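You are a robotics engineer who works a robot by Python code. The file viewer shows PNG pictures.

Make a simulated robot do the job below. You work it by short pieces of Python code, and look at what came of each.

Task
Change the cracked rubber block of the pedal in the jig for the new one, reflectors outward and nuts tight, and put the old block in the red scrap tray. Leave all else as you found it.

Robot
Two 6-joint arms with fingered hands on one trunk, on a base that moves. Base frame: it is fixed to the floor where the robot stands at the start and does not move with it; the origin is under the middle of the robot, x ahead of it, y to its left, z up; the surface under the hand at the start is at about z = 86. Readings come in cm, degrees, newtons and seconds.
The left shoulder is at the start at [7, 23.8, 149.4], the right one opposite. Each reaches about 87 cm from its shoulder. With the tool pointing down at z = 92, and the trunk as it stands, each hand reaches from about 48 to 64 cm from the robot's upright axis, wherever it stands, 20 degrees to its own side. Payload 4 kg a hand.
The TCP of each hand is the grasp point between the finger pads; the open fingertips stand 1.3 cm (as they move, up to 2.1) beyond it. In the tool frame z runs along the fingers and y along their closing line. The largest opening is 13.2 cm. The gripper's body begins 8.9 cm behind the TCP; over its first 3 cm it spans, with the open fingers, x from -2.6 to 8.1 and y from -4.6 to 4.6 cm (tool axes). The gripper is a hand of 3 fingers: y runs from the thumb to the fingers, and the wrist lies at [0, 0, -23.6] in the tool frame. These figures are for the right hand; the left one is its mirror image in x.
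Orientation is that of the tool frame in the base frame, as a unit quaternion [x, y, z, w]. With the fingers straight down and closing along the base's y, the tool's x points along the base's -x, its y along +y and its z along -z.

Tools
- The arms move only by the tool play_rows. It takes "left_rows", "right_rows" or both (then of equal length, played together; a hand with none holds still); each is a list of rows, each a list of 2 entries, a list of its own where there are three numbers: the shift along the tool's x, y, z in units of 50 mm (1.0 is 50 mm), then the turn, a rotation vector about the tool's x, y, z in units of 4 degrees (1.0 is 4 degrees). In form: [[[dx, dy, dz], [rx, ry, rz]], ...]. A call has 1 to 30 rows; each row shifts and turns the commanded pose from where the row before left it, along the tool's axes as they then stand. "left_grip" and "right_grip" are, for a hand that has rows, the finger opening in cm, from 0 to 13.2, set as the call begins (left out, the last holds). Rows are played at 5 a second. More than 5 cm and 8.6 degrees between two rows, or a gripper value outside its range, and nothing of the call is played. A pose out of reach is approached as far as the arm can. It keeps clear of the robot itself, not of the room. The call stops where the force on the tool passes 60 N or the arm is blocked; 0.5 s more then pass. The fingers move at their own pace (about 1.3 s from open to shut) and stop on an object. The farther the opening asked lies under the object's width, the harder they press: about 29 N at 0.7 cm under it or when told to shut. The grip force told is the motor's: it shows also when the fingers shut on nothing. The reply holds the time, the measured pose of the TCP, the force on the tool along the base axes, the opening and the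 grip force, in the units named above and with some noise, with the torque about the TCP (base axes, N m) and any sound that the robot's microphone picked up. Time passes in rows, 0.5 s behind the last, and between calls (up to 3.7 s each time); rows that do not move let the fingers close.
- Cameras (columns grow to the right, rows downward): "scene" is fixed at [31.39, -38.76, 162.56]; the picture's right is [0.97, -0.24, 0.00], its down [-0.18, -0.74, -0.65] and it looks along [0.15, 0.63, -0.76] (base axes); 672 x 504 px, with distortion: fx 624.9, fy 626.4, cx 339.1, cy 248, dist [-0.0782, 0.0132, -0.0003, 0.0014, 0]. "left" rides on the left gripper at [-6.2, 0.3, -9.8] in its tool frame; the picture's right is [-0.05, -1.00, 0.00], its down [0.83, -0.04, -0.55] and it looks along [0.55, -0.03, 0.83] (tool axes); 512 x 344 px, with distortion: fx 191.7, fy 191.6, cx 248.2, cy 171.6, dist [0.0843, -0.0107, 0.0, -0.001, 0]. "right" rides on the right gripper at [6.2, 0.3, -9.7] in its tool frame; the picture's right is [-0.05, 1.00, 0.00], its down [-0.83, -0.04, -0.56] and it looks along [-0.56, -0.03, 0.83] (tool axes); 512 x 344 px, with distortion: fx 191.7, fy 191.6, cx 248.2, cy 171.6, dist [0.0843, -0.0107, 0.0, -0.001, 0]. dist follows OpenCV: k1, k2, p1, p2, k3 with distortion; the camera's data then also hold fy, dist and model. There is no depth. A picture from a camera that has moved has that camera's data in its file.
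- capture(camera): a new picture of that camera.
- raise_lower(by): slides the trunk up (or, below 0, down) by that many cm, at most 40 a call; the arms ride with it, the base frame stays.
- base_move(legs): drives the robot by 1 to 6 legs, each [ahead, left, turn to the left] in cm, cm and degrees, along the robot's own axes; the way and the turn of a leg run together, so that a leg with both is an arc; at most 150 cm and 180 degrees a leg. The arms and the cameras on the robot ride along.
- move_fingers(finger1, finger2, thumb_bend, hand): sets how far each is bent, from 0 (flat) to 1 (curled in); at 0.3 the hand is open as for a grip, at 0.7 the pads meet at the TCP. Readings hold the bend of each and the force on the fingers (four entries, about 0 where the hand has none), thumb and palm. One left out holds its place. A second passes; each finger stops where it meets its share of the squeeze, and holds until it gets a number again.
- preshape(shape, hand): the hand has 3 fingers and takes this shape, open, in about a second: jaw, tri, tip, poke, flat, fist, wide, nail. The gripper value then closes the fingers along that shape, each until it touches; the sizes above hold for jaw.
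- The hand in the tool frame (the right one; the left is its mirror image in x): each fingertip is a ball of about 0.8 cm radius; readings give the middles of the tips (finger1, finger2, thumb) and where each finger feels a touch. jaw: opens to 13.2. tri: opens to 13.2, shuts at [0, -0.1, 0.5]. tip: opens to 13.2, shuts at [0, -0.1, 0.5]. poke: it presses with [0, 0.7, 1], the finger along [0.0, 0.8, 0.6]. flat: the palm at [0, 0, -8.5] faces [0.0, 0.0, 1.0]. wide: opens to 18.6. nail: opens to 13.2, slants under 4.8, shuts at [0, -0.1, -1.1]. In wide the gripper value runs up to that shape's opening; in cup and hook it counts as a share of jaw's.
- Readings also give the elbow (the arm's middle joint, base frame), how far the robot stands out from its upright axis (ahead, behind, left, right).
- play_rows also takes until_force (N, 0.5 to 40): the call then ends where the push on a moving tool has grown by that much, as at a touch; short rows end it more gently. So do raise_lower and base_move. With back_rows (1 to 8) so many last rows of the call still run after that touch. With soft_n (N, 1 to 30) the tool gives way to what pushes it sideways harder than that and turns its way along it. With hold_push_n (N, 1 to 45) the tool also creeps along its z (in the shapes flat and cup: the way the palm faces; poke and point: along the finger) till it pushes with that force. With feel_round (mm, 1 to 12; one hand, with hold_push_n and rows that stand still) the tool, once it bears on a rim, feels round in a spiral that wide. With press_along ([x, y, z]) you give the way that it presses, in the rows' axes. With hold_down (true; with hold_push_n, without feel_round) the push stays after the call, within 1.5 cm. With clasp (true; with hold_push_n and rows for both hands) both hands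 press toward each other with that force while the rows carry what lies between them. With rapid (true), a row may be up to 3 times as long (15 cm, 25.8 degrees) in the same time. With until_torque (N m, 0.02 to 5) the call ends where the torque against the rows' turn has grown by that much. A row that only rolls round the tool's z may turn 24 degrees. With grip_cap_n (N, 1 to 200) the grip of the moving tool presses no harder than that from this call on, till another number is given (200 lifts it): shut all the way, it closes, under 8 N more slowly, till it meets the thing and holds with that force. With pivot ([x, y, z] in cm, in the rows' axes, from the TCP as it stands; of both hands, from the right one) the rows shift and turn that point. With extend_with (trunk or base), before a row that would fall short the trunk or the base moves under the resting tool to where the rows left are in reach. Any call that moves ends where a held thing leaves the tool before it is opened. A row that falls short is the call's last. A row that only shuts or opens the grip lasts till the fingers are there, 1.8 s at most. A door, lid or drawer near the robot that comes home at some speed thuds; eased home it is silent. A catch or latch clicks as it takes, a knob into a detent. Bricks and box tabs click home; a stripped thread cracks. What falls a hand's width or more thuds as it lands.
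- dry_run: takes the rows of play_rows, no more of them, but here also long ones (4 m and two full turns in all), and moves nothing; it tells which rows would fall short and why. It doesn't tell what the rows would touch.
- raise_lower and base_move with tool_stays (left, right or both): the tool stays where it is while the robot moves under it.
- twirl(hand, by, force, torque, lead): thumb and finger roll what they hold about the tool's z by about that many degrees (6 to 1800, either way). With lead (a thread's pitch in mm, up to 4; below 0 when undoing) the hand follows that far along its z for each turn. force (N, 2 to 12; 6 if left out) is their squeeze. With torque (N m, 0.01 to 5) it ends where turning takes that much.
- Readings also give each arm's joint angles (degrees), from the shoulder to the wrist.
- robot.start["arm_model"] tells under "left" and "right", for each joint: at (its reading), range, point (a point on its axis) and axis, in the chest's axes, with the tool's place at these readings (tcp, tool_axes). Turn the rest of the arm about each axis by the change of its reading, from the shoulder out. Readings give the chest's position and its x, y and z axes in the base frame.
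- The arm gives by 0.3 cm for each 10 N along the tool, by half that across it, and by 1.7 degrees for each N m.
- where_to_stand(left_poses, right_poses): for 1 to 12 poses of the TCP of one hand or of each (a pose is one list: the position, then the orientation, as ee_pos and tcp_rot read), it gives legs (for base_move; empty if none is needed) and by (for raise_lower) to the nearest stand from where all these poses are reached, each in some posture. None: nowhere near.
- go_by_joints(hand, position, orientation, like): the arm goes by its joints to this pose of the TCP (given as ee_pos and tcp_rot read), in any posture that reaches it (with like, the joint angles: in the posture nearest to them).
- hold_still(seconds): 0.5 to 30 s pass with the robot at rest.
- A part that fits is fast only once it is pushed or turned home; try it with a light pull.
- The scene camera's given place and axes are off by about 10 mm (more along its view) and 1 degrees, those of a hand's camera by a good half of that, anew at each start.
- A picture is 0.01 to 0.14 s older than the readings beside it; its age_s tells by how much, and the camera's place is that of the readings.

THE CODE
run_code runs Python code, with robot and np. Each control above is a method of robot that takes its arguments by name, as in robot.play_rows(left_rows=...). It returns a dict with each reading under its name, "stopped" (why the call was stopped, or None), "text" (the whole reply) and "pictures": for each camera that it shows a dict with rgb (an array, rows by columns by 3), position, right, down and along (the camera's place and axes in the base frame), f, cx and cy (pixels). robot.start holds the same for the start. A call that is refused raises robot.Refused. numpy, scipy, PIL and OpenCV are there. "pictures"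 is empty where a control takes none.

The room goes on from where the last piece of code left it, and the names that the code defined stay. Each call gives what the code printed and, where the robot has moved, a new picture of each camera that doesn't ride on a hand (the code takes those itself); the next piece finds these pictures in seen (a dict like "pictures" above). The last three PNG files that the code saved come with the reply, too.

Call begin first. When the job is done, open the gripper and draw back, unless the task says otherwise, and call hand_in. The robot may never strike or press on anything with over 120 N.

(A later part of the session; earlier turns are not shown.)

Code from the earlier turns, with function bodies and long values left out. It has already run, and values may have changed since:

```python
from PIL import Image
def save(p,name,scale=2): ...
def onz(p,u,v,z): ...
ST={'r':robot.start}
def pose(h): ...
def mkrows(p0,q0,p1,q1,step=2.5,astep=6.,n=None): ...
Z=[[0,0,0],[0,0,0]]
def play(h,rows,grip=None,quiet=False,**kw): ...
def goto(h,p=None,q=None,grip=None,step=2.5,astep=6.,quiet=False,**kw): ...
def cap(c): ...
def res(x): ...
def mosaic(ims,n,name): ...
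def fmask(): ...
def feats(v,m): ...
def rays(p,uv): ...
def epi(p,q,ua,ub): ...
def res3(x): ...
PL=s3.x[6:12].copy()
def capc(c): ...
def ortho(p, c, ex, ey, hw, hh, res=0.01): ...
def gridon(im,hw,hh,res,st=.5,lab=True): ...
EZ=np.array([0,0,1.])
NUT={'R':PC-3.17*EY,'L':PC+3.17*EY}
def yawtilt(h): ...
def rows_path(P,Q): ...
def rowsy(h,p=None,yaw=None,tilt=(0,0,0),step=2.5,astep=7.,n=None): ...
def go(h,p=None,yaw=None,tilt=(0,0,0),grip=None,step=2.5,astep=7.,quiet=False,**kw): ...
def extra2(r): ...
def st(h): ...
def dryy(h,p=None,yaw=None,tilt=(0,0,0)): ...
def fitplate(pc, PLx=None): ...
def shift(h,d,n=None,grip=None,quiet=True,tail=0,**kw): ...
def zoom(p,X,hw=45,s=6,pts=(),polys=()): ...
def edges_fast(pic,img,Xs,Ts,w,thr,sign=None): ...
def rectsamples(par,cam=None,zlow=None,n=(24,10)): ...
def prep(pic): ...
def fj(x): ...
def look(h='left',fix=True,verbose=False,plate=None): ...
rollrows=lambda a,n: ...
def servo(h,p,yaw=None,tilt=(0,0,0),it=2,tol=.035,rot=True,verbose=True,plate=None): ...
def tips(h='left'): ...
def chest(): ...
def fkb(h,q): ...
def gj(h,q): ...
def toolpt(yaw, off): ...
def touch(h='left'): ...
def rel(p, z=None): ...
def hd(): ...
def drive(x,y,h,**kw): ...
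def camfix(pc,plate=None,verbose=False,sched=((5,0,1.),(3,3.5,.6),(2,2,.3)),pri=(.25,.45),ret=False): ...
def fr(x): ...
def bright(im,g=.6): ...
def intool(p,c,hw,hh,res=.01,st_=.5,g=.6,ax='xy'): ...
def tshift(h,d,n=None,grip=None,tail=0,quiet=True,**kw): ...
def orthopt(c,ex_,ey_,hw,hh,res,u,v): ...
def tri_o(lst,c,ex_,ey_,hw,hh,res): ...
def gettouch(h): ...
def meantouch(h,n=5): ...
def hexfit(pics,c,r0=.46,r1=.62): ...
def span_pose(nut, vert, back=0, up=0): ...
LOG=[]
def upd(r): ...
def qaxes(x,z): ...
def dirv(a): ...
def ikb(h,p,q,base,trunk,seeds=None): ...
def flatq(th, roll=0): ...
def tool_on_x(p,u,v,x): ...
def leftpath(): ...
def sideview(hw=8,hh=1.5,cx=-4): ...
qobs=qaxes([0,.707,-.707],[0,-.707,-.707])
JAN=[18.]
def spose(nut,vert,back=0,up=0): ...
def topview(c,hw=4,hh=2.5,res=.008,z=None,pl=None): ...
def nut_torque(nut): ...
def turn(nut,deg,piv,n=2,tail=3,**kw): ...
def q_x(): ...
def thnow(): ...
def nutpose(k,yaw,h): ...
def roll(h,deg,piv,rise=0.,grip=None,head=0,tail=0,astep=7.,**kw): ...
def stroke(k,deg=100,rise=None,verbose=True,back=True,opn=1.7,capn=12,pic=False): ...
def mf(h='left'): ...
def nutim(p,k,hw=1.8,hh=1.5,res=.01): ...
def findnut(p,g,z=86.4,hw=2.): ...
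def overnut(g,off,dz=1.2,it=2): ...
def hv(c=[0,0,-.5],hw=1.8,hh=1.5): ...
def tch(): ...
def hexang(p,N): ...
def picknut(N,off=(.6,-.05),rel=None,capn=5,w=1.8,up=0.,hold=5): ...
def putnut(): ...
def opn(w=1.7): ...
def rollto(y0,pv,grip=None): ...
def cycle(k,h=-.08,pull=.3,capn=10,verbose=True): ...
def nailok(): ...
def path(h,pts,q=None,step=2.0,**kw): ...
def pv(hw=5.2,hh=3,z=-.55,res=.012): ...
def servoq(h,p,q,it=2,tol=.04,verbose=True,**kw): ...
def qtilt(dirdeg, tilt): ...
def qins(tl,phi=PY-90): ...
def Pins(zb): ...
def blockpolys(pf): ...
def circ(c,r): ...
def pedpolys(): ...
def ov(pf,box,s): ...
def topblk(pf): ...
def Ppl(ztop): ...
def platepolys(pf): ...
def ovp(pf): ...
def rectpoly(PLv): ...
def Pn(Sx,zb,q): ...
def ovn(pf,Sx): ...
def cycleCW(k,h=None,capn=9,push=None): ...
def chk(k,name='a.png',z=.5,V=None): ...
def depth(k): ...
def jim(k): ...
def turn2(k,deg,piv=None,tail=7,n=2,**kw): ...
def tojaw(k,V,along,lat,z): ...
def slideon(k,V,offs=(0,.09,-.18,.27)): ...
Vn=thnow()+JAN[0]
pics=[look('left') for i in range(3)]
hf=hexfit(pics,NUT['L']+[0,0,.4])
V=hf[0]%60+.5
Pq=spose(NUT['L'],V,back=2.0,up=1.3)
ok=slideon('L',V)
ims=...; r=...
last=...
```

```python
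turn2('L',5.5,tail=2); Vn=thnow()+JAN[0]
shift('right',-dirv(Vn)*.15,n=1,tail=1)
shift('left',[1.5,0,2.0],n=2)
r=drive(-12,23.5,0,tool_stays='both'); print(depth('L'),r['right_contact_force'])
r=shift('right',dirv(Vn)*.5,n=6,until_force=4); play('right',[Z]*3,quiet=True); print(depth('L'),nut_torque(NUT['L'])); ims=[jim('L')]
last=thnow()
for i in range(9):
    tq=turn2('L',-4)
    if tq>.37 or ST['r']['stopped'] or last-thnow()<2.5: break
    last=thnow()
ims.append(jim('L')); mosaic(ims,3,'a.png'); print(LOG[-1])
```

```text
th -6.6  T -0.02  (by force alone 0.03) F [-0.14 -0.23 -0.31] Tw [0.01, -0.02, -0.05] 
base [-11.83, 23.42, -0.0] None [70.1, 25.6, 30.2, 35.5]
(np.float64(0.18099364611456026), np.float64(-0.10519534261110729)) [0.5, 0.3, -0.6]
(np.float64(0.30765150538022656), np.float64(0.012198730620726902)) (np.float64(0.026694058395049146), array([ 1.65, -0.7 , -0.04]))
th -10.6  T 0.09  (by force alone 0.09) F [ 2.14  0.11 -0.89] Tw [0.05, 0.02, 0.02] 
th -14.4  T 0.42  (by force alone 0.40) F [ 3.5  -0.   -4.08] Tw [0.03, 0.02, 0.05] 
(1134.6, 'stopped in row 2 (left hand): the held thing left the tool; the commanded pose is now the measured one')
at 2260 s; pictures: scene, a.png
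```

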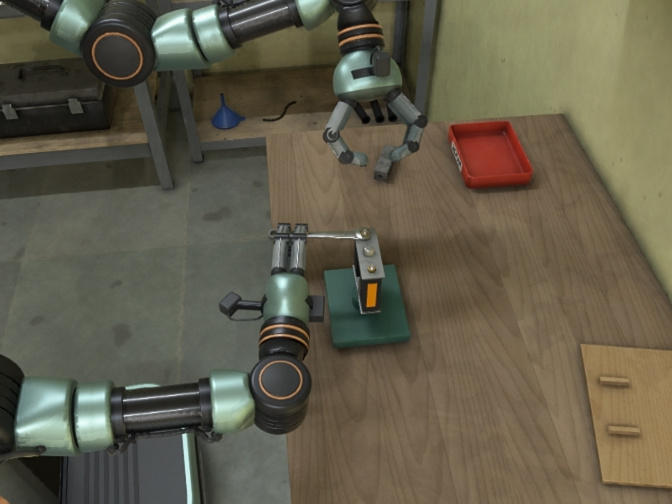

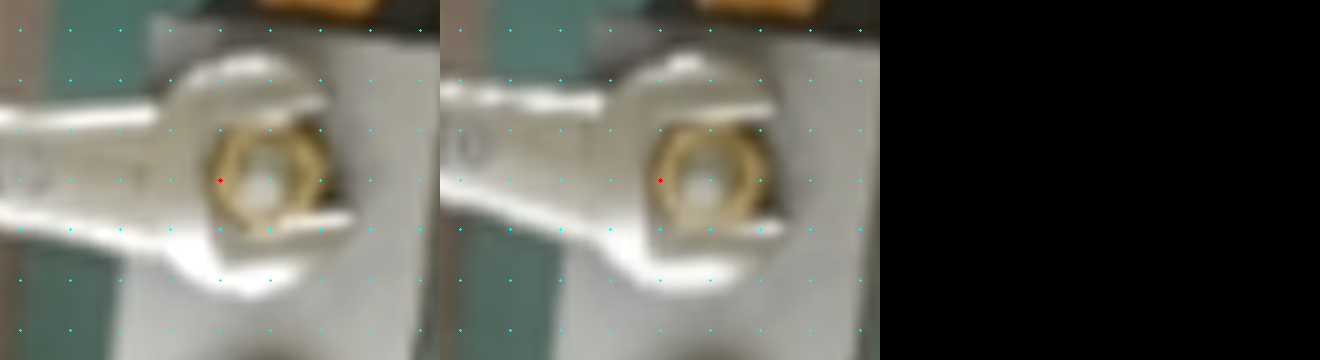

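```python
r=upd(robot.hold_still(seconds=1.5)); print(nut_torque(NUT['L']))
for i in range(3):
    tq=turn2('L',-1.0,n=1)
    if tq>.5: break
print(LOG[-1])
```

```text
(np.float64(0.4242376154710732), array([ 3.62, -0.28, -4.14]))
th -15.6  T 0.60  (by force alone 0.55) F [ 3.52  0.3  -5.64] Tw [0.04, -0.02, 0.09] 
(1134.6, 'stopped in row 2 (left hand): the held thing left the tool; the commanded pose is now the measured one')
at 2263 s; pictures: scene
```

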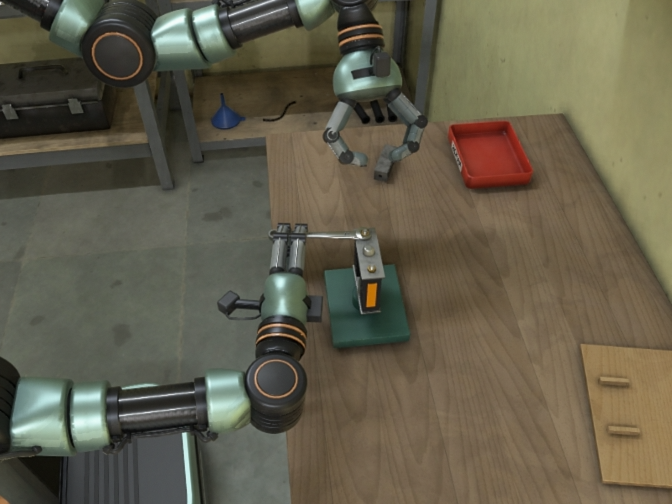

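```python
turn2('L',7.5,tail=2); Vn=thnow()+JAN[0]; print('L jaw',Vn)
r=shift('right',-dirv(Vn)*2.4,n=6,tail=1,until_force=8); print(r['stopped'],depth('L'))
shift('right',[0,0,1.5],n=2)
r=drive(-12,19.5,0,tool_stays='both')
V=-16.
Pq=spose(NUT['R'],V,back=2.6,up=1.4); goto('right',Pq[0],Pq[1],quiet=True,step=1.2,astep=4); print(thnow(),depth('R'))
r=goto('left',np.array([50.5,13.,106.]),qobs,quiet=True); play('left',[Z]*2,quiet=True); st('left')
pics=[look('left') for i in range(3)]; print(hexfit(pics,NUT['R']+[0,0,.4]),hexfit(pics,NUT['L']+[0,0,.4]))
r=shift('right',tojaw('R',V,-1.4,0.0,99.9),n=3,tail=1,until_force=4); print(r['stopped'])
r=shift('right',tojaw('R',V,-1.15,.0,99.48),n=3,tail=2,until_force=4); print(r['stopped'],depth('R'),pose('right')[0],mf('right'))
pl=chk('R',z=.5,V=V); save(pl,'b.png',2)
```

```text
th -8.1  T -0.03  (by force alone -0.01) F [ 3.45 -0.63  0.1 ] Tw [0.02, 0.02, 0.0] 
L jaw 9.886589029507734
None (np.float64(-2.1300447647754885), np.float64(0.02703395047732553))
base [-12.4, 19.45, 0.2] None [70.2, 25.5, 29.9, 31.6]
-33.69311646617666 (np.float64(-2.6001780129618526), np.float64(0.0952762179985714))
left t 2272.5 pos [50.37, 12.77, 106.13] yaw -90.3 tilt [-45.    0.2] F [0.1, 0.5, 0.2] T [-0.02, 0.01, 0.0] w 2.83 g 0.0 
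(np.float64(-18.58624654563341), array([-18.9, -17.9, -19. ]), array([0.04, 0.22])) (np.float64(6.27258588863333), array([5.7, 6.3, 6.8]), array([0.09, 0.06]))
None
None (np.float64(-1.271685724078826), np.float64(-0.10527918374736356)) [37.47 14.07 99.43] [ 0.16 -0.31 -0.91]
at 2275 s; pictures: scene, a.png, b.png
```

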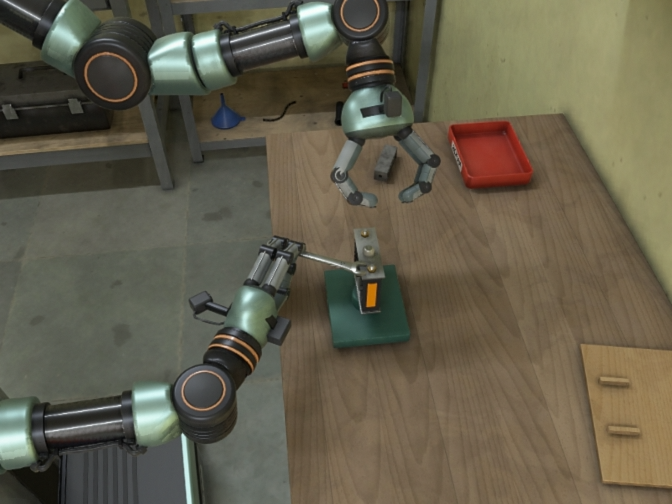

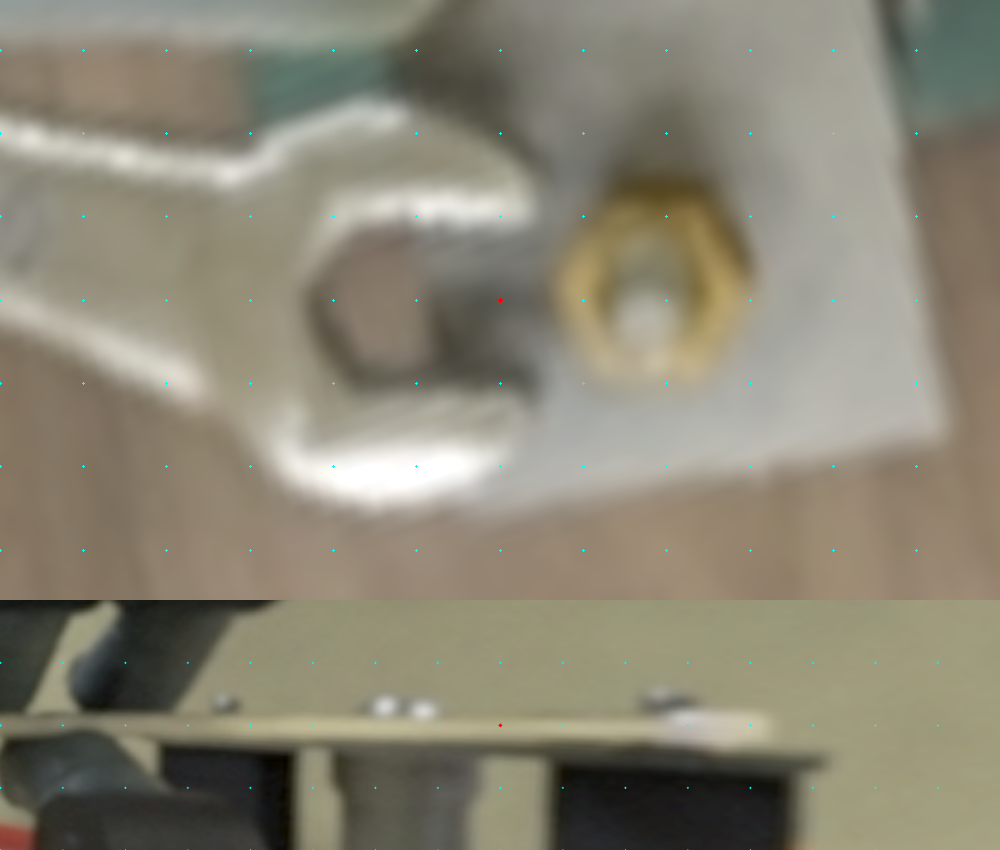

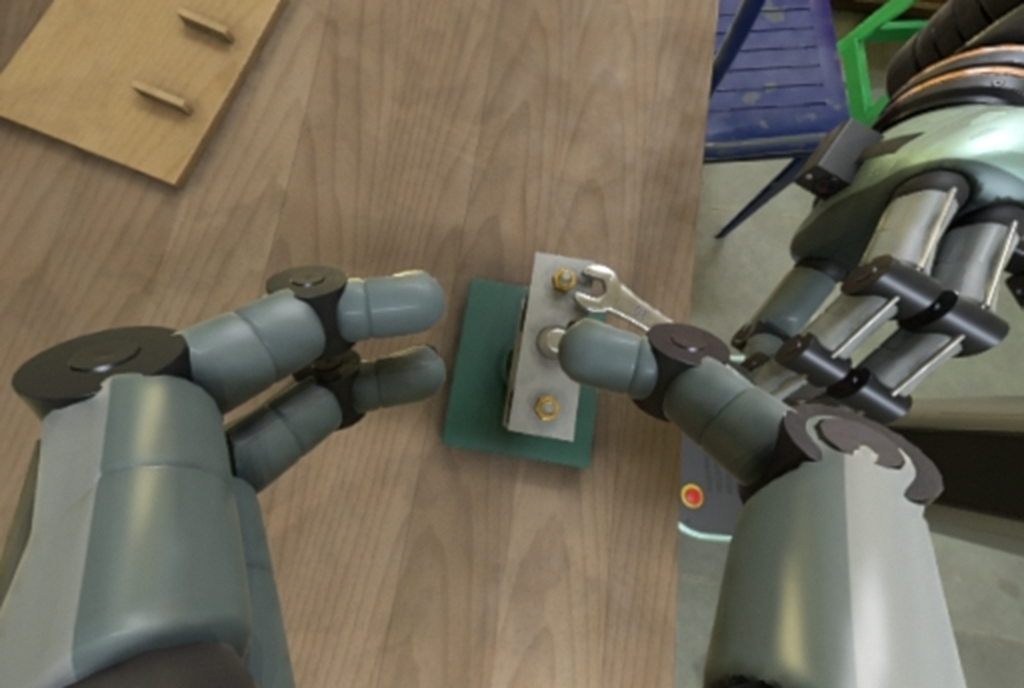

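```python
r=shift('right',dirv(V+90)*.09+dirv(V)*.15,n=2,tail=1,until_force=4)
ok=slideon('R',V); ims=[jim('R')]
if ok and depth('R')[0]<.1:
    r=shift('right',dirv(V)*.5,n=6,until_force=5); play('right',[Z]*2,quiet=True); print(depth('R'),mf('right')); ims+=[jim('R')]
shift('left',[1.,0,2.0],n=2)
if ok:
    last=thnow()
    for i in range(10):
        tq=turn2('R',-2 if i else -3.5)
        if tq>.48 or ST['r']['stopped'] or last-thnow()<.9: break
        last=thnow()
ims.append(jim('R')); mosaic(ims,3,'a.png'); print(LOG[-1])
```

```text
0 None [0.17 0.1 ] [-2.64  0.89 -0.57]
th -37.1  T 0.14  (by force alone 0.15) F [ 4.   -0.24 -1.57] Tw [0.06, -0.02, 0.0] 
th -38.9  T 0.35  (by force alone 0.33) F [ 4.6   0.17 -3.42] Tw [0.04, 0.01, 0.04] 
th -41.0  T 0.47  (by force alone 0.46) F [ 4.07  0.04 -4.73] Tw [0.04, -0.05, 0.03] 
th -43.3  T 0.54  (by force alone 0.52) F [ 3.58  0.03 -5.32] Tw [0.08, -0.04, 0.05] 
(1134.6, 'stopped in row 2 (left hand): the held thing left the tool; the commanded pose is now the measured one')
at 2288 s; pictures: scene, a.png
```

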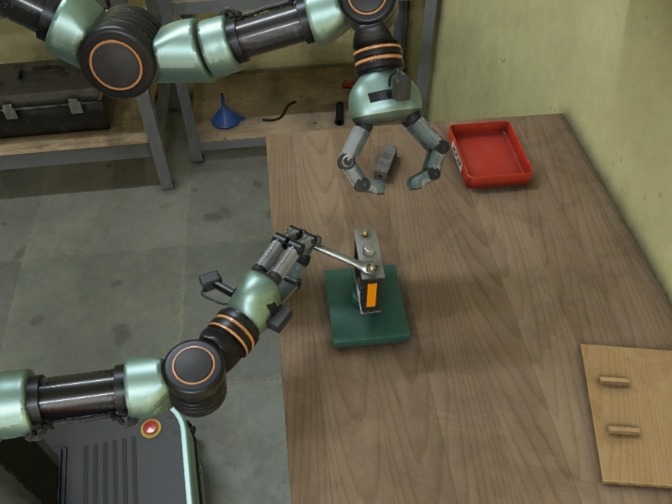

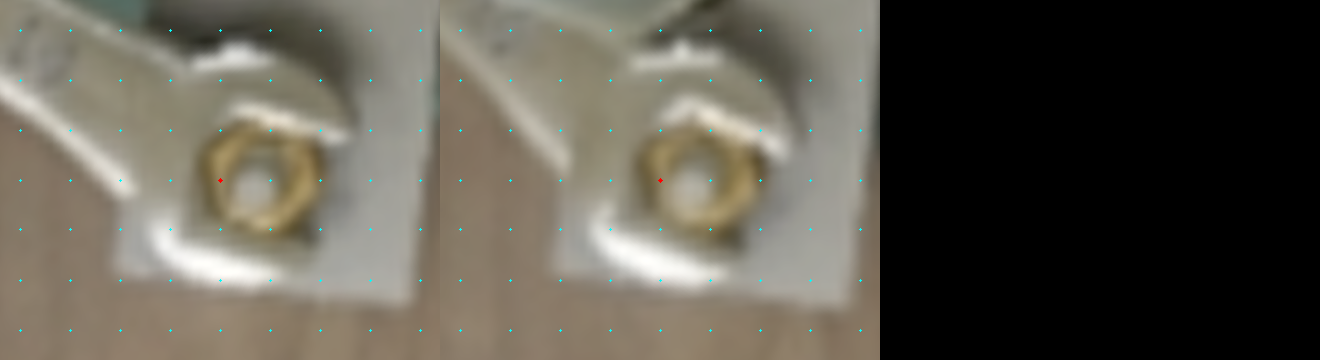

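```python
r=upd(robot.hold_still(seconds=2)); print(nut_torque(NUT['R']),gettouch('right'))
def jbig(k):
    ims=[]
    for j in range(3):
        pl=look('left'); c=NUT[k].copy(); c[2]=PL[2]+.45
        ims.append(ortho(pl,c-[1.,-.8,0],[1,0,0],[0,1,0],2.6,2.4,.008).astype(float))
    return gridon(bright(np.mean(ims,0).astype(np.uint8),.8),2.6,2.4,.008)
ims=[jbig('R')]; last=thnow()
for i in range(5):
    tq=turn2('R',-1.2,n=1); print('    ',gettouch('right'))
    if tq>.58: break
ims+=[jbig('R')]; mosaic(ims,2,'a.png'); print(LOG[-1])
```

```text
(np.float64(0.5118626872657611), array([ 3.62,  0.03, -5.29])) [[1.2, 0.18, 0.53], [-1.09, 0.22, 0.51], [0.06, -0.23, 0.4]]
th -44.4  T 0.49  (by force alone 0.48) F [ 3.92  0.2  -4.87] Tw [0.06, -0.04, 0.03] 
     [[1.16, 0.17, 0.49], [-1.15, 0.2, 0.56], [-0.02, -0.21, 0.39]]
th -45.5  T 0.44  (by force alone 0.49) F [ 4.13  0.03 -5.02] Tw [-0.01, -0.04, -0.03] 
     [[1.23, 0.23, 0.48], [-1.21, 0.2, 0.48], [0.01, -0.22, 0.39]]
th -46.9  T 0.48  (by force alone 0.45) F [ 3.02 -0.02 -4.54] Tw [0.05, -0.03, 0.05] 
     [[1.15, 0.2, 0.46], [-1.12, 0.18, 0.47], [-0.06, -0.22, 0.44]]
th -48.0  T 0.49  (by force alone 0.49) F [ 3.42 -0.01 -5.05] Tw [0.05, -0.02, 0.01] 
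     [[1.14, 0.2, 0.55], [-1.24, 0.19, 0.46], [0.09, -0.22, 0.45]]
th -49.4  T 0.48  (by force alone 0.49) F [ 3.45 -0.24 -4.97] Tw [0.07, -0.02, 0.01] 
     [[1.26, 0.18, 0.55], [-1.16, 0.13, 0.54], [0.02, -0.21, 0.39]]
(1134.6, 'stopped in row 2 (left hand): the held thing left the tool; the commanded pose is now the measured one')
at 2298 s; pictures: scene, a.png
```

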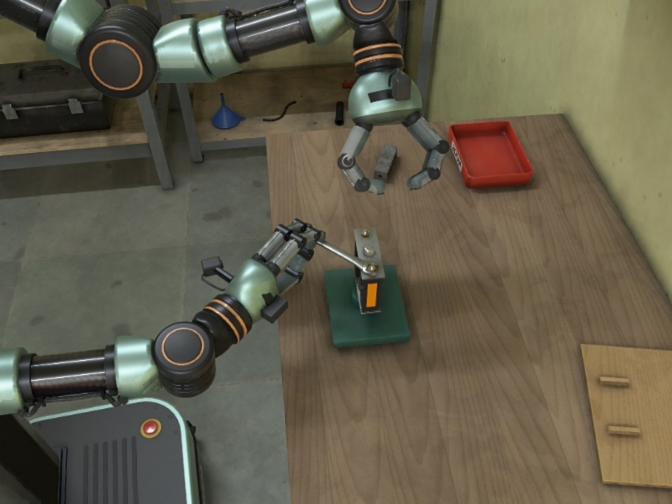

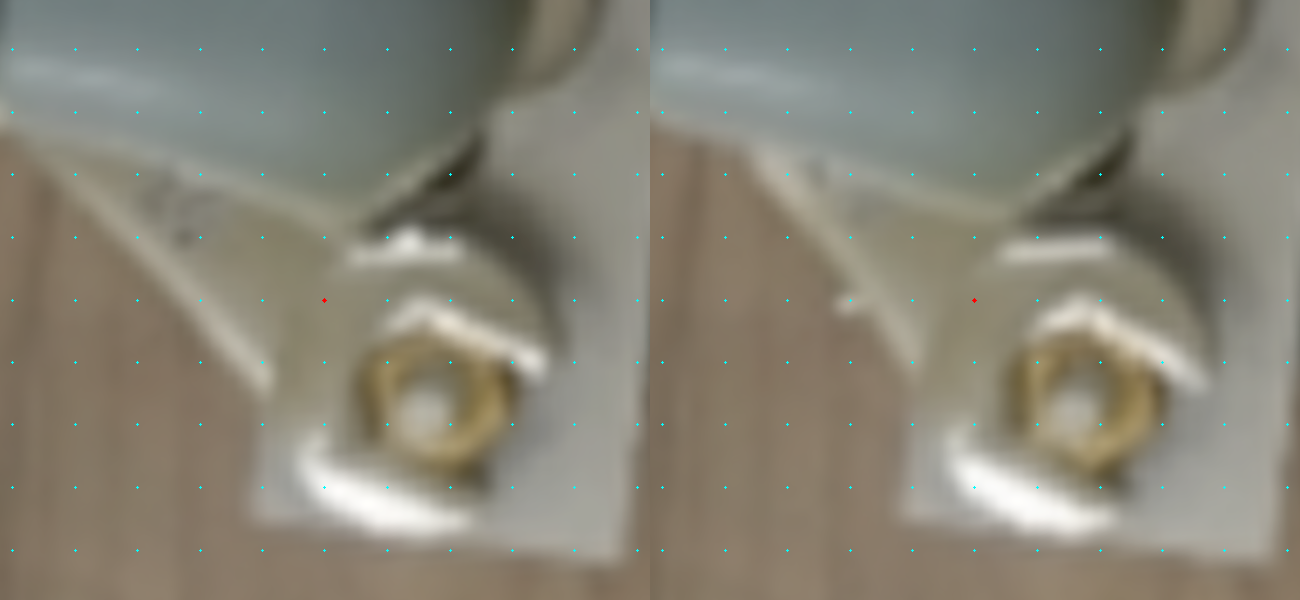

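```python
turn2('R',7,tail=2); Vn=thnow()+JAN[0]; print('R jaw',Vn)
r=shift('right',-dirv(Vn)*2.5,n=6,tail=1,until_force=8); print(r['stopped'],depth('R'))
shift('right',[0,0,4],n=4); 
goto('right',np.array([37.,5.,106.]),flatq(-10),quiet=True,step=1.5,astep=4); print(pose('right')[0],thnow())
goto('left',np.array([50.,20.,105.]),qobs,quiet=True); play('left',[Z]*2,quiet=True)
pl=look('left',verbose=True); save(pl,'a.png',2)
Image.fromarray(sideview(8,2,-5)).save('b.png'); print(gettouch('right'))
```

```text
th -42.6  T 0.03  (by force alone 0.05) F [ 4.63 -0.39 -0.49] Tw [0.03, -0.02, -0.01] 
R jaw -24.610368036279624
None (np.float64(-2.134477927618598), np.float64(0.18120040903931206))
[ 37.01   5.05 106.03] -10.220081694366401
camfix [ 0.17  0.31 -0.   -0.12 -0.06 -0.42] jig 86 / 86 plate 82 / 82
[[1.18, 0.18, 0.44], [-1.06, 0.0, 0.35], [-0.05, -0.18, 0.43]]
at 2306 s; pictures: scene, a.png, b.png
```

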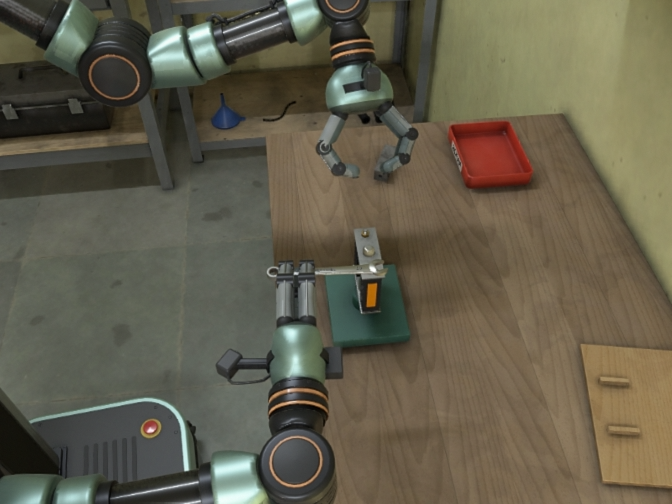

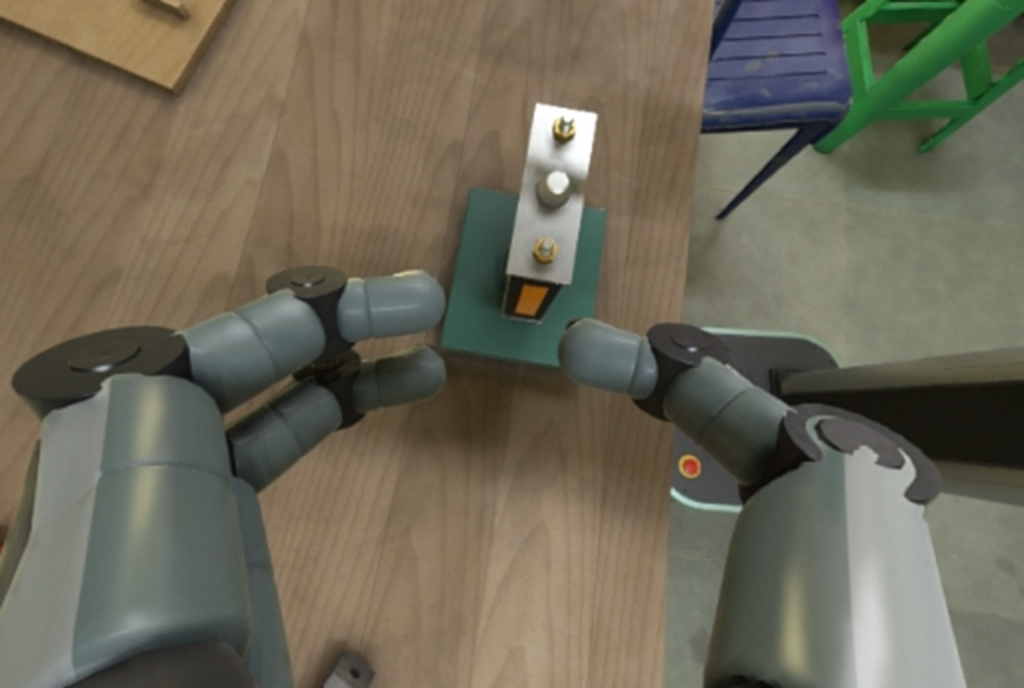

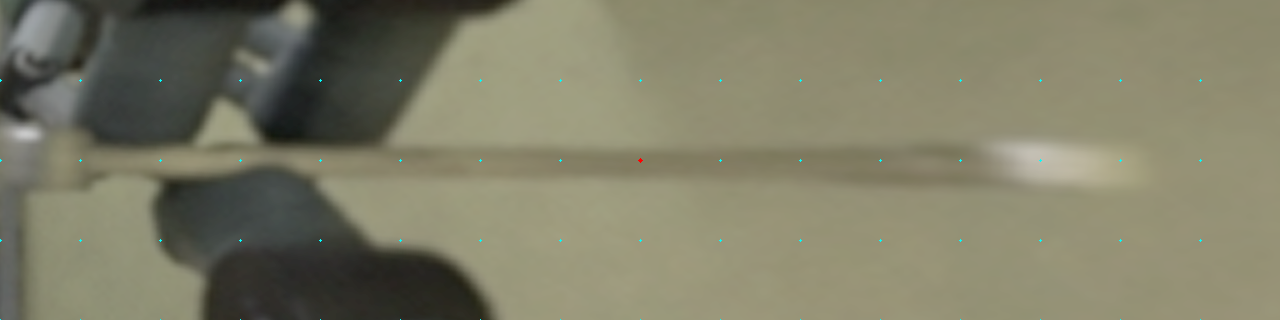

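```python
ps=cap('scene')
for uv in [(599,380),(629,382),(609,429),(639,431)]: print(onz(ps,uv[0],uv[1],87.55))
dS=dirv(69.8); nS=dirv(-20.2)
def qlay(tl): t=np.radians(tl); return qaxes(dS,nS*np.sin(t)-EZ*np.cos(t))
Tl=np.array([77.3,-7.2,88.4])
sd=[[20,0,0,70,0,-70,0],[20,0,0,70,60,-70,-60]]
for base,tr in [((2,10,15),-20),((1,6,20),-20),((0,10,10),-20),((2,14,5),-20),((2,14,5),-14),((0,8,15),-14)]:
    print(base,tr,ikb('right',Tl,qlay(28),base,tr,sd),ikb('right',Tl+[-3,0,8],qlay(28),base,tr,sd))
```

```text
[75.16 -7.65 87.55]
[79.04 -8.97 87.55]
[ 72.99 -14.4   87.55]
[ 76.67 -15.65  87.55]
(2, 10, 15) -20 [array([ 36.,   7.,   0.,  66.,  -9., -79.,  32.])] [array([ 34.,   8.,   0.,  84.,  -8., -94.,  30.])]
(1, 6, 20) -20 [array([ 35.,   9.,   0.,  67.,  -9., -80.,  36.])] [array([ 34.,  10.,   0.,  85.,  -8., -96.,  34.])]
(0, 10, 10) -20 [array([ 46.,   1.,   0.,  49., -14., -71.,  31.])] [array([ 42.,   1.,   0.,  71., -13., -88.,  27.])]
(2, 14, 5) -20 [array([ 45.,  -1.,   0.,  52., -13., -71.,  27.])] [array([ 41.,  -1.,   0.,  73., -13., -88.,  23.])]
(2, 14, 5) -14 [array([ 46.,  -1.,   0.,  37., -14., -59.,  30.])] [array([ 38.,  -1.,   0.,  67., -13., -80.,  25.])]
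(0, 8, 15) -14 [array([ 42.,   5.,   0.,  45., -13., -64.,  36.])] [array([ 35.,   5.,   0.,  71., -11., -83.,  32.])]
at 2306 s; pictures: none, as the robot has not moved
```

```python
goto('left',np.array([43.,42.,116.]),qobs,quiet=True); st('left')
play('right',[Z]*2,0,quiet=True,grip_cap_n=20)
goto('right',np.array([43.,-7.,109.]),flatq(-35),quiet=True,step=1.5,astep=4); print(pose('right')[0],thnow())
r=drive(0.5,8,17); print(pose('left')[0],pose('right')[0],r['right_width'],gettouch('right'))
r=upd(robot.raise_lower(by=-7.5)); print(r['chest position'],pose('left')[0],pose('right')[0])
```

```text
left t 2309.4 pos [43.05, 41.87, 115.97] yaw -89.8 tilt [-45.1  -0.6] F [0.2, 0.1, 0.3] T [-0.03, 0.0, -0.01] w 2.83 g 0.0 
[ 43.04  -7.1  108.98] -34.7175344477389
base [1.05, 8.36, 16.9] None [62.3, 26.2, 45.2, 52.0]
[ 47.05  45.45 115.97] [ 61.26  -1.4  109.17] 0.01 [[1.19, 0.2, 0.52], [-1.06, 0.1, 0.44], [-0.01, -0.26, 0.46]]
[1.1, 8.22, 129.92] [ 47.09  45.37 108.58] [ 61.17  -1.42 101.6 ]
at 2317 s; pictures: scene
```

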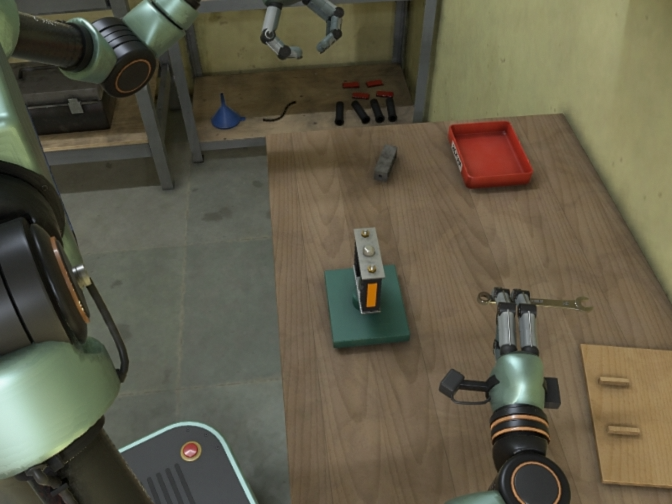

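```python
p,q=pose('right'); th0=thnow(); T1=np.array([76.5,-6.5,94.5]); N=22
P=[p+(T1-p)*(i/N) for i in range(N+1)]; Q=[flatq(th0+(-109-th0)*i/N,62*min(1,1.3*i/N)) for i in range(N+1)]; Q[0]=q
rows=rows_path(P,Q); d=robot.dry_run(right_rows=rows)['text'].split('\n')[0]; print(d)
if 'every row' in d:
    r=play('right',rows+[Z],quiet=True); print(r['stopped'],pose('right')[0],r['right_joint angles'],gettouch('right'))
    pr=look('right',fix=False); save(pr,'a.png',2)
    RN=np.array([77.1,-8.3,87.55]); RS=np.array([74.85,-15.0,87.55]); dS=dirv(71); nS=dirv(-19)
    Image.fromarray(gridon(bright(ortho(pr,RN-dS*3,nS,dS,5,7,.015),.8),5,7,.015,st=1)).save('b.png')
    Image.fromarray(gridon(bright(ortho(pr,pr['tcp']+pr['q'].apply([-4,0,.5]),pr['q'].apply([-1,0,0]),pr['q'].apply([0,1,0]),8,2,.0125),.7),8,2,.0125,st=1)).save('c.png')
```

```text
every row is in reach
None [76.52 -6.32 94.43] [37.1, 7.6, 0.0, 75.1, -8.5, -88.3, 31.0] [[1.21, 0.24, 0.44], [-1.08, 0.07, 0.5], [0.0, -0.21, 0.36]]
at 2322 s; pictures: scene, a.png, b.png, c.png
```

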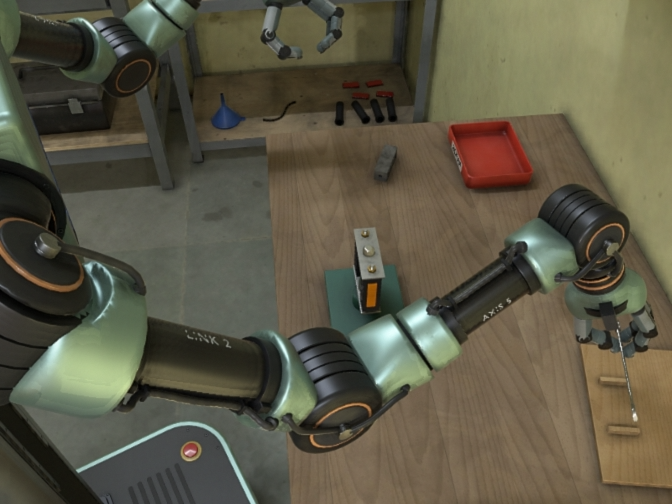

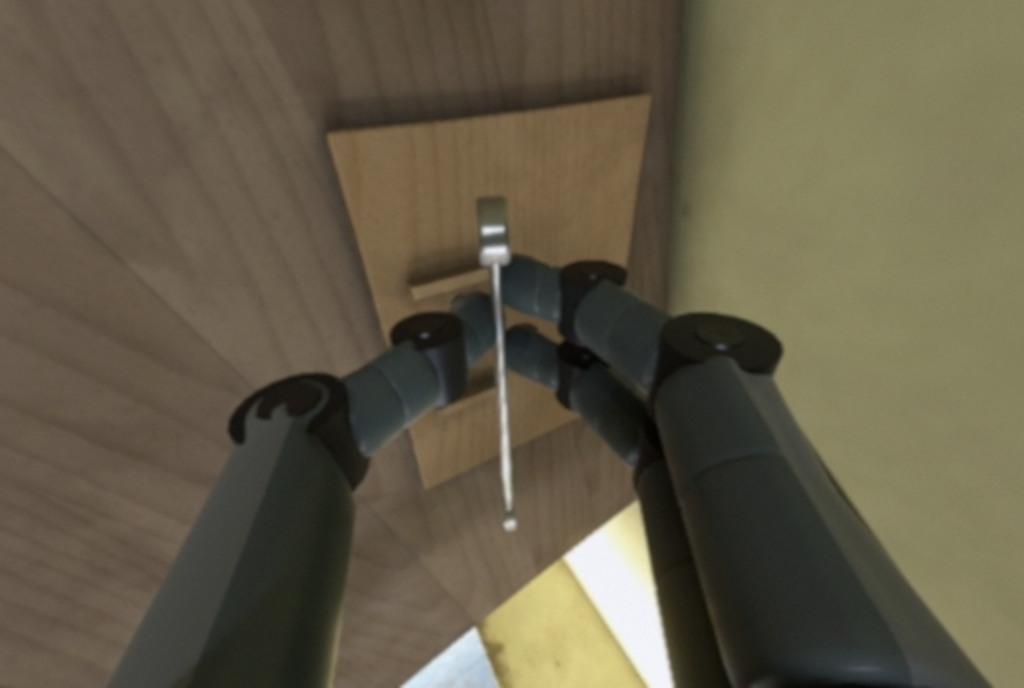

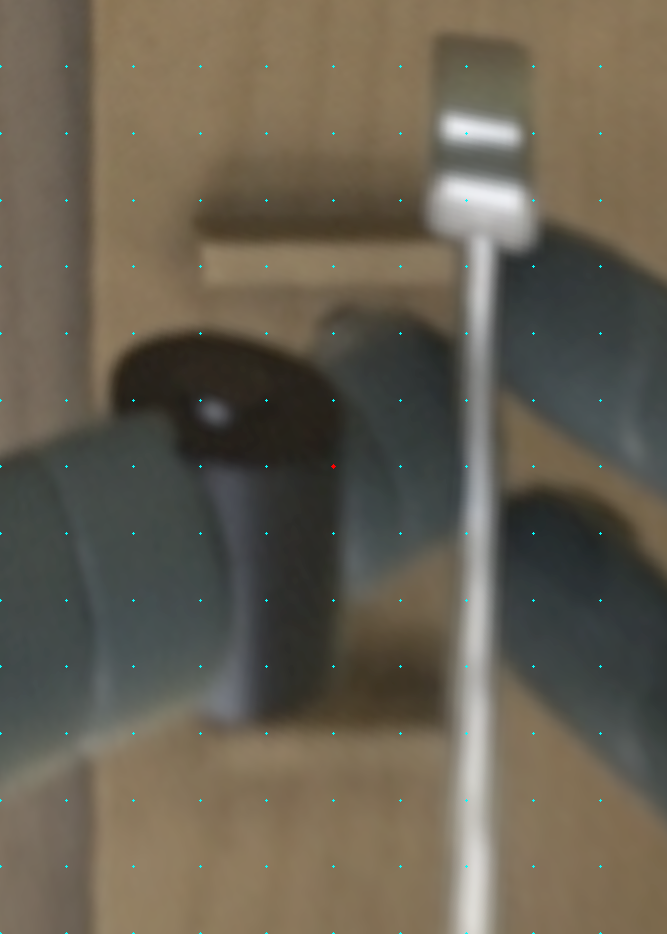

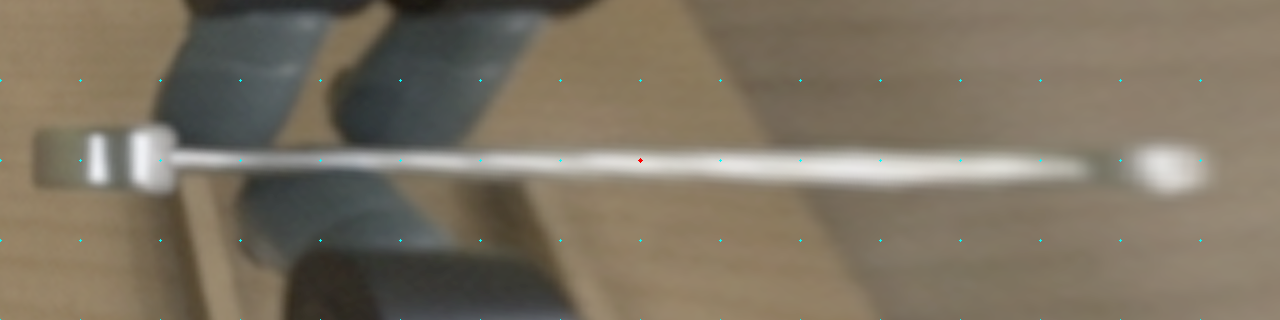

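```python
qL=flatq(-109,62); RN=RN+dS*.05
Tg=np.array([RN[0],RN[1],88.1])+dS*1.6+nS*.5-qL.apply([0,0,.5])
play('right',mkrows(pr['tcp'],pr['q'],Tg+[0,0,1.2],qL,1.2)+[Z],quiet=True,until_force=3)
pr=look('right',fix=False); print(pr['tcp']-Tg); save(pr,'a.png',2)
e=Tg-pr['tcp']; e[2]=0
if np.linalg.norm(e)>.12: shift('right',e,n=1,tail=1)
r=shift('right',[0,0,-1.6],n=16,until_force=1.5); print(r['stopped']); play('right',[Z]*3,quiet=True); print(mf('right'),ST['r']['right_wrist_torque'],gettouch('right'))
pr=look('right',fix=False); print(pr['tcp']-Tg); save(pr,'b.png',2); ps=cap('scene'); Image.fromarray(zoom(ps,RN-dS*3,70,6)).save('c.png')
```

```text
[ 0.17 -0.12  1.19]
stopped in row 11 (right hand): the force on the tool changed by as much as was asked; the commanded pose now lies on the row's line, as far along as the tool got
[-0.3  -0.43  0.58] [-0.08, 0.03, 0.0] [[1.1, 0.18, 0.51], [-1.29, 0.25, 0.51], [0.03, -0.26, 0.38]]
[-0.19  0.02  0.5 ]
at 2329 s; pictures: scene, a.png, b.png, c.png
```

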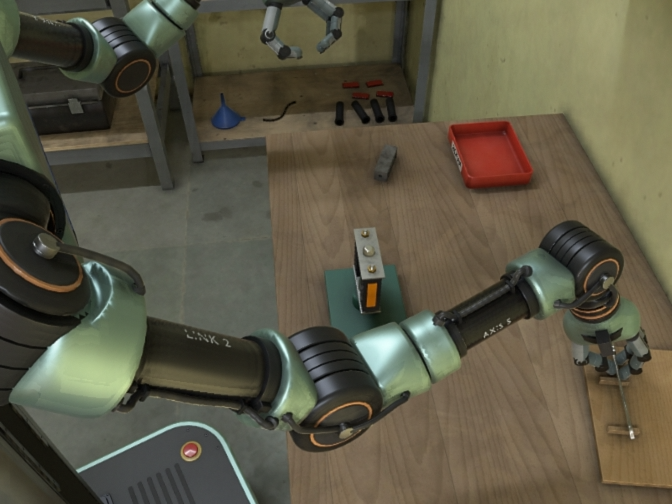

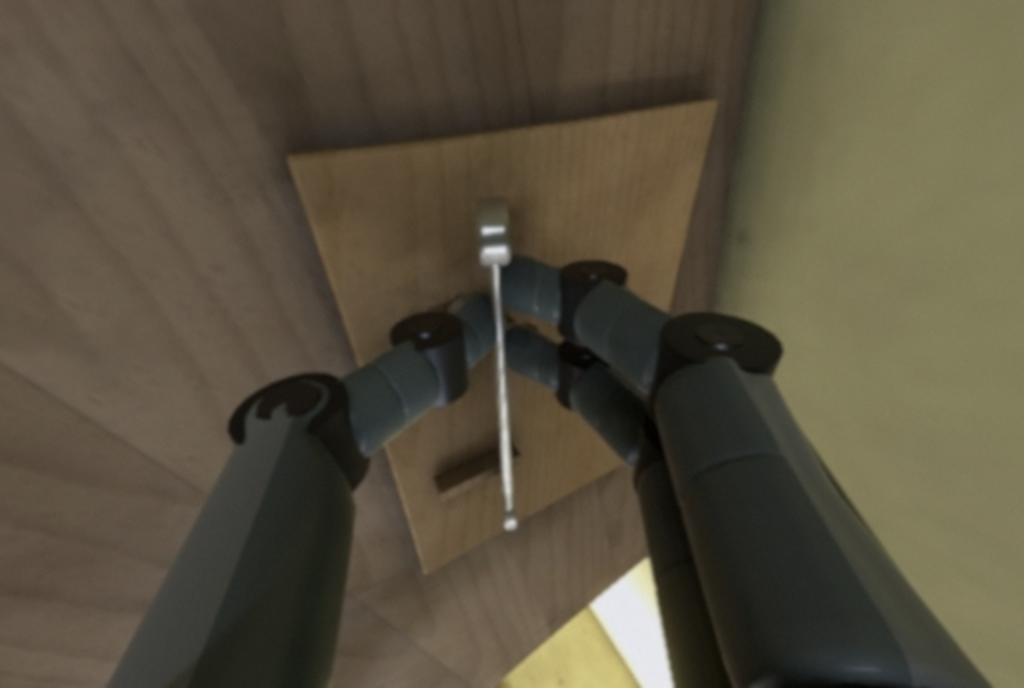

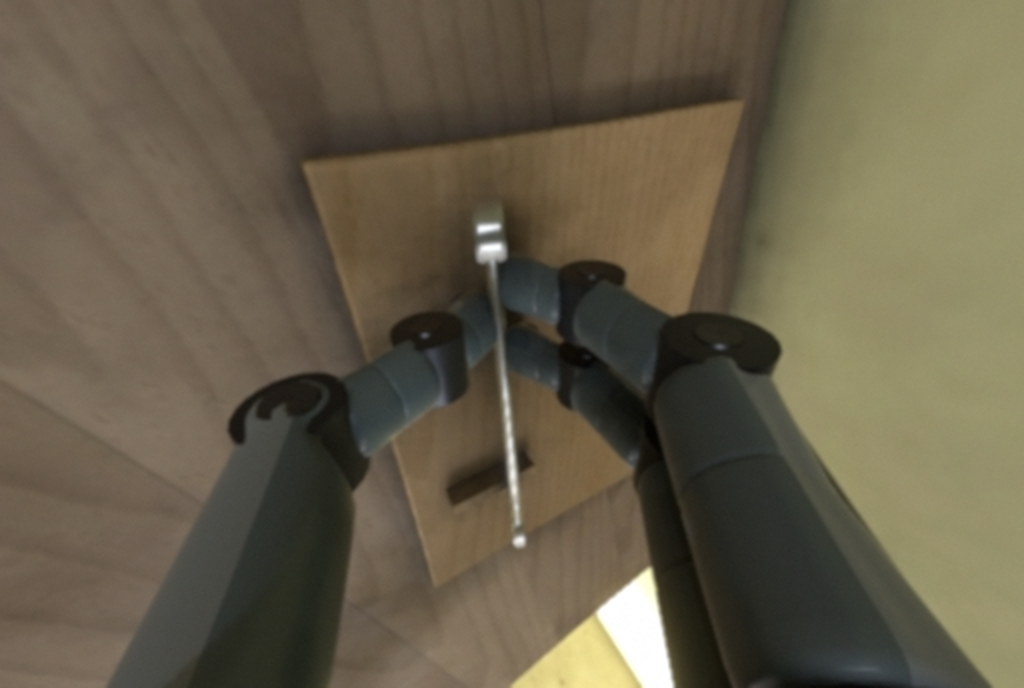

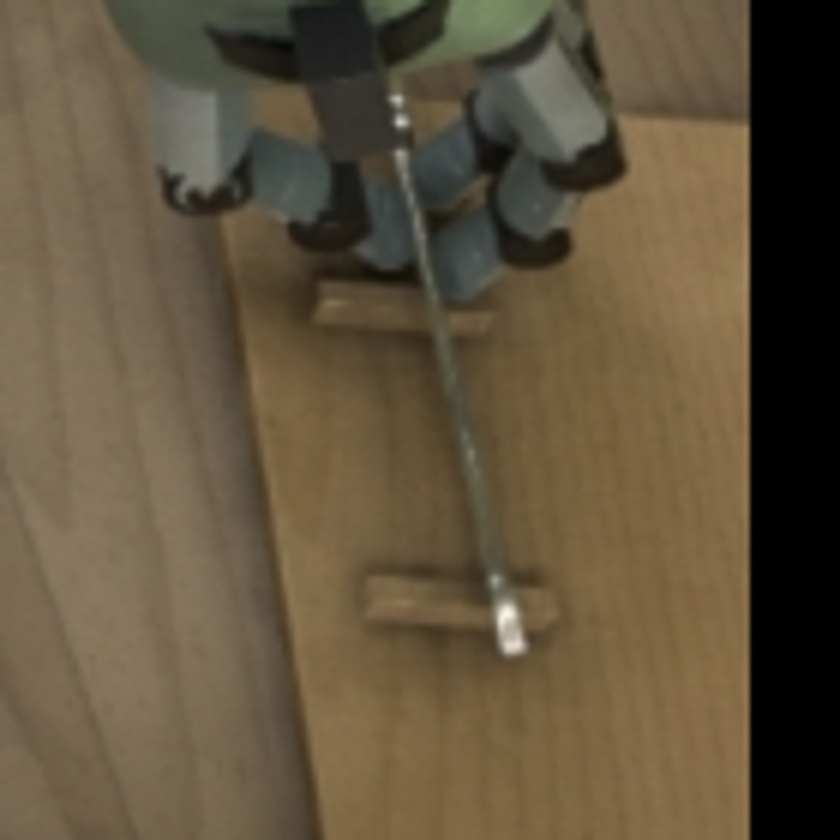

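```python
r=play('right',[Z]*3,0,quiet=True,grip_cap_n=7)
r=shift('right',[0,0,-.7]-nS*.15,n=10,until_force=2.5); print(r['stopped']); play('right',[Z]*2,quiet=True); print(mf('right'),ST['r']['right_wrist_torque'],gettouch('right'))
pr=look('right',fix=False); print(pr['tcp']-Tg); save(pr,'a.png',2); ps=cap('scene'); Image.fromarray(zoom(ps,RN-dS*3,70,6)).save('b.png')
```

```text
stopped in row 5 (right hand): the force on the tool changed by as much as was asked; the commanded pose now lies on the row's line, as far along as the tool got
[ 0.05 -0.3   1.21] [-0.05, 0.01, 0.01] [[1.14, 0.08, 0.47], [-1.23, 0.23, 0.57], [0.01, -0.26, 0.54]]
[-0.24 -0.03  0.45]
at 2332 s; pictures: scene, a.png, b.png
```

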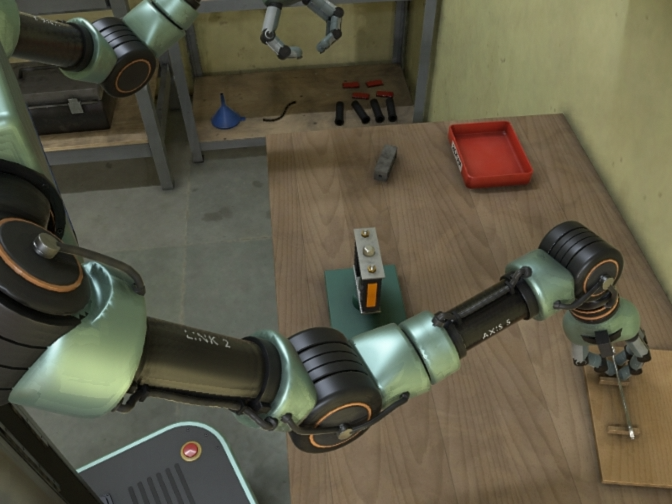

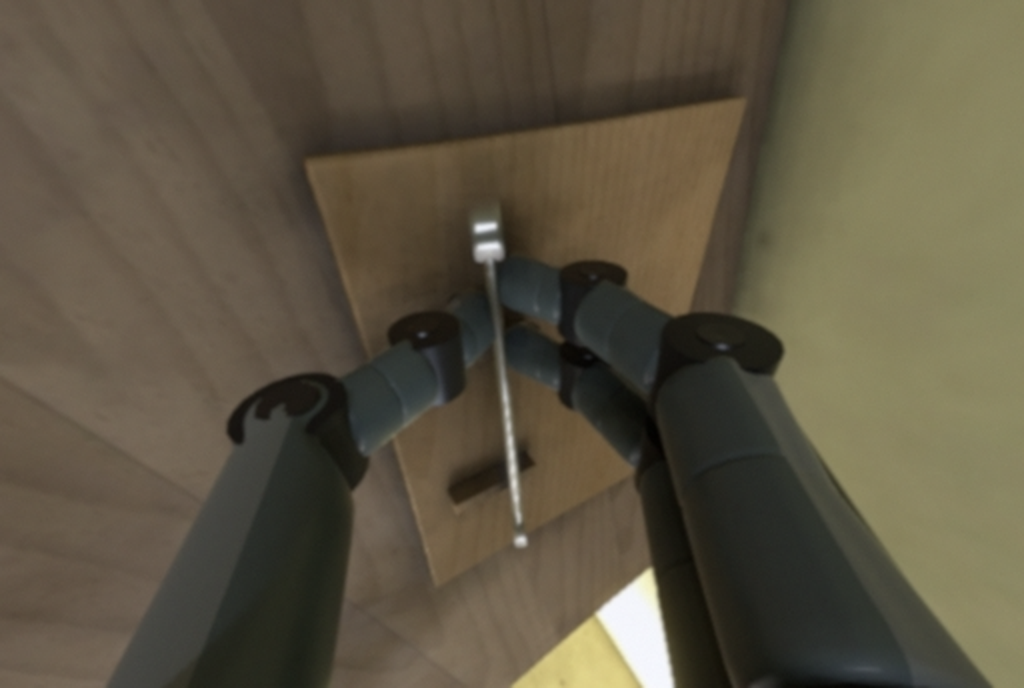

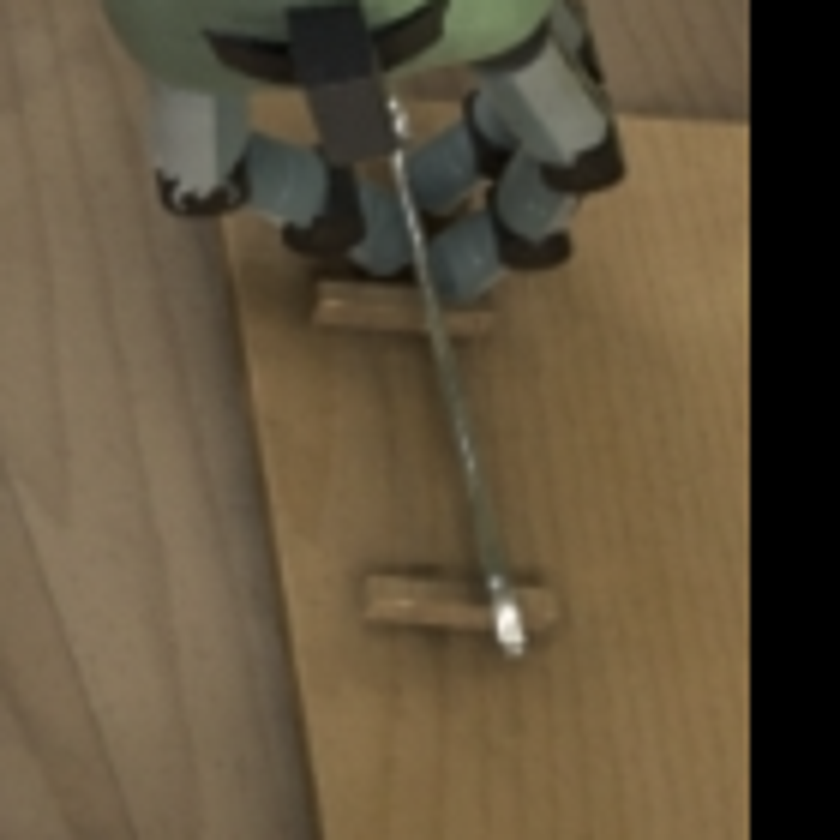

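```python
r=upd(robot.move_fingers(hand='right',finger1=.55,finger2=.55)); print(r['right_fingertips'],r['right_finger forces'],r['stopped'])
ps=cap('scene'); ims=[zoom(ps,RN-dS*2,70,4)]
r=shift('right',-nS*1.5,n=8,tail=2,until_force=3); print(r['stopped'],r['right_fingertips'],r.get('right_touch'))
ps=cap('scene'); ims+=[zoom(ps,RN-dS*2,70,4)]; mosaic(ims,2,'a.png')
pr=look('right',fix=False); save(pr,'b.png',2)
```

```text
[[1.21, 1.67, 0.49], [-1.2, 1.58, 0.54], [0.07, -0.8, 0.33]] [0.0, 0.0, 0.0, 0.0, 0.0, 0.1] None
None [[1.15, 3.26, 0.49], [-1.13, 3.21, 0.47], [0.01, -0.81, 0.52]] None
at 2335 s; pictures: scene, a.png, b.png
```

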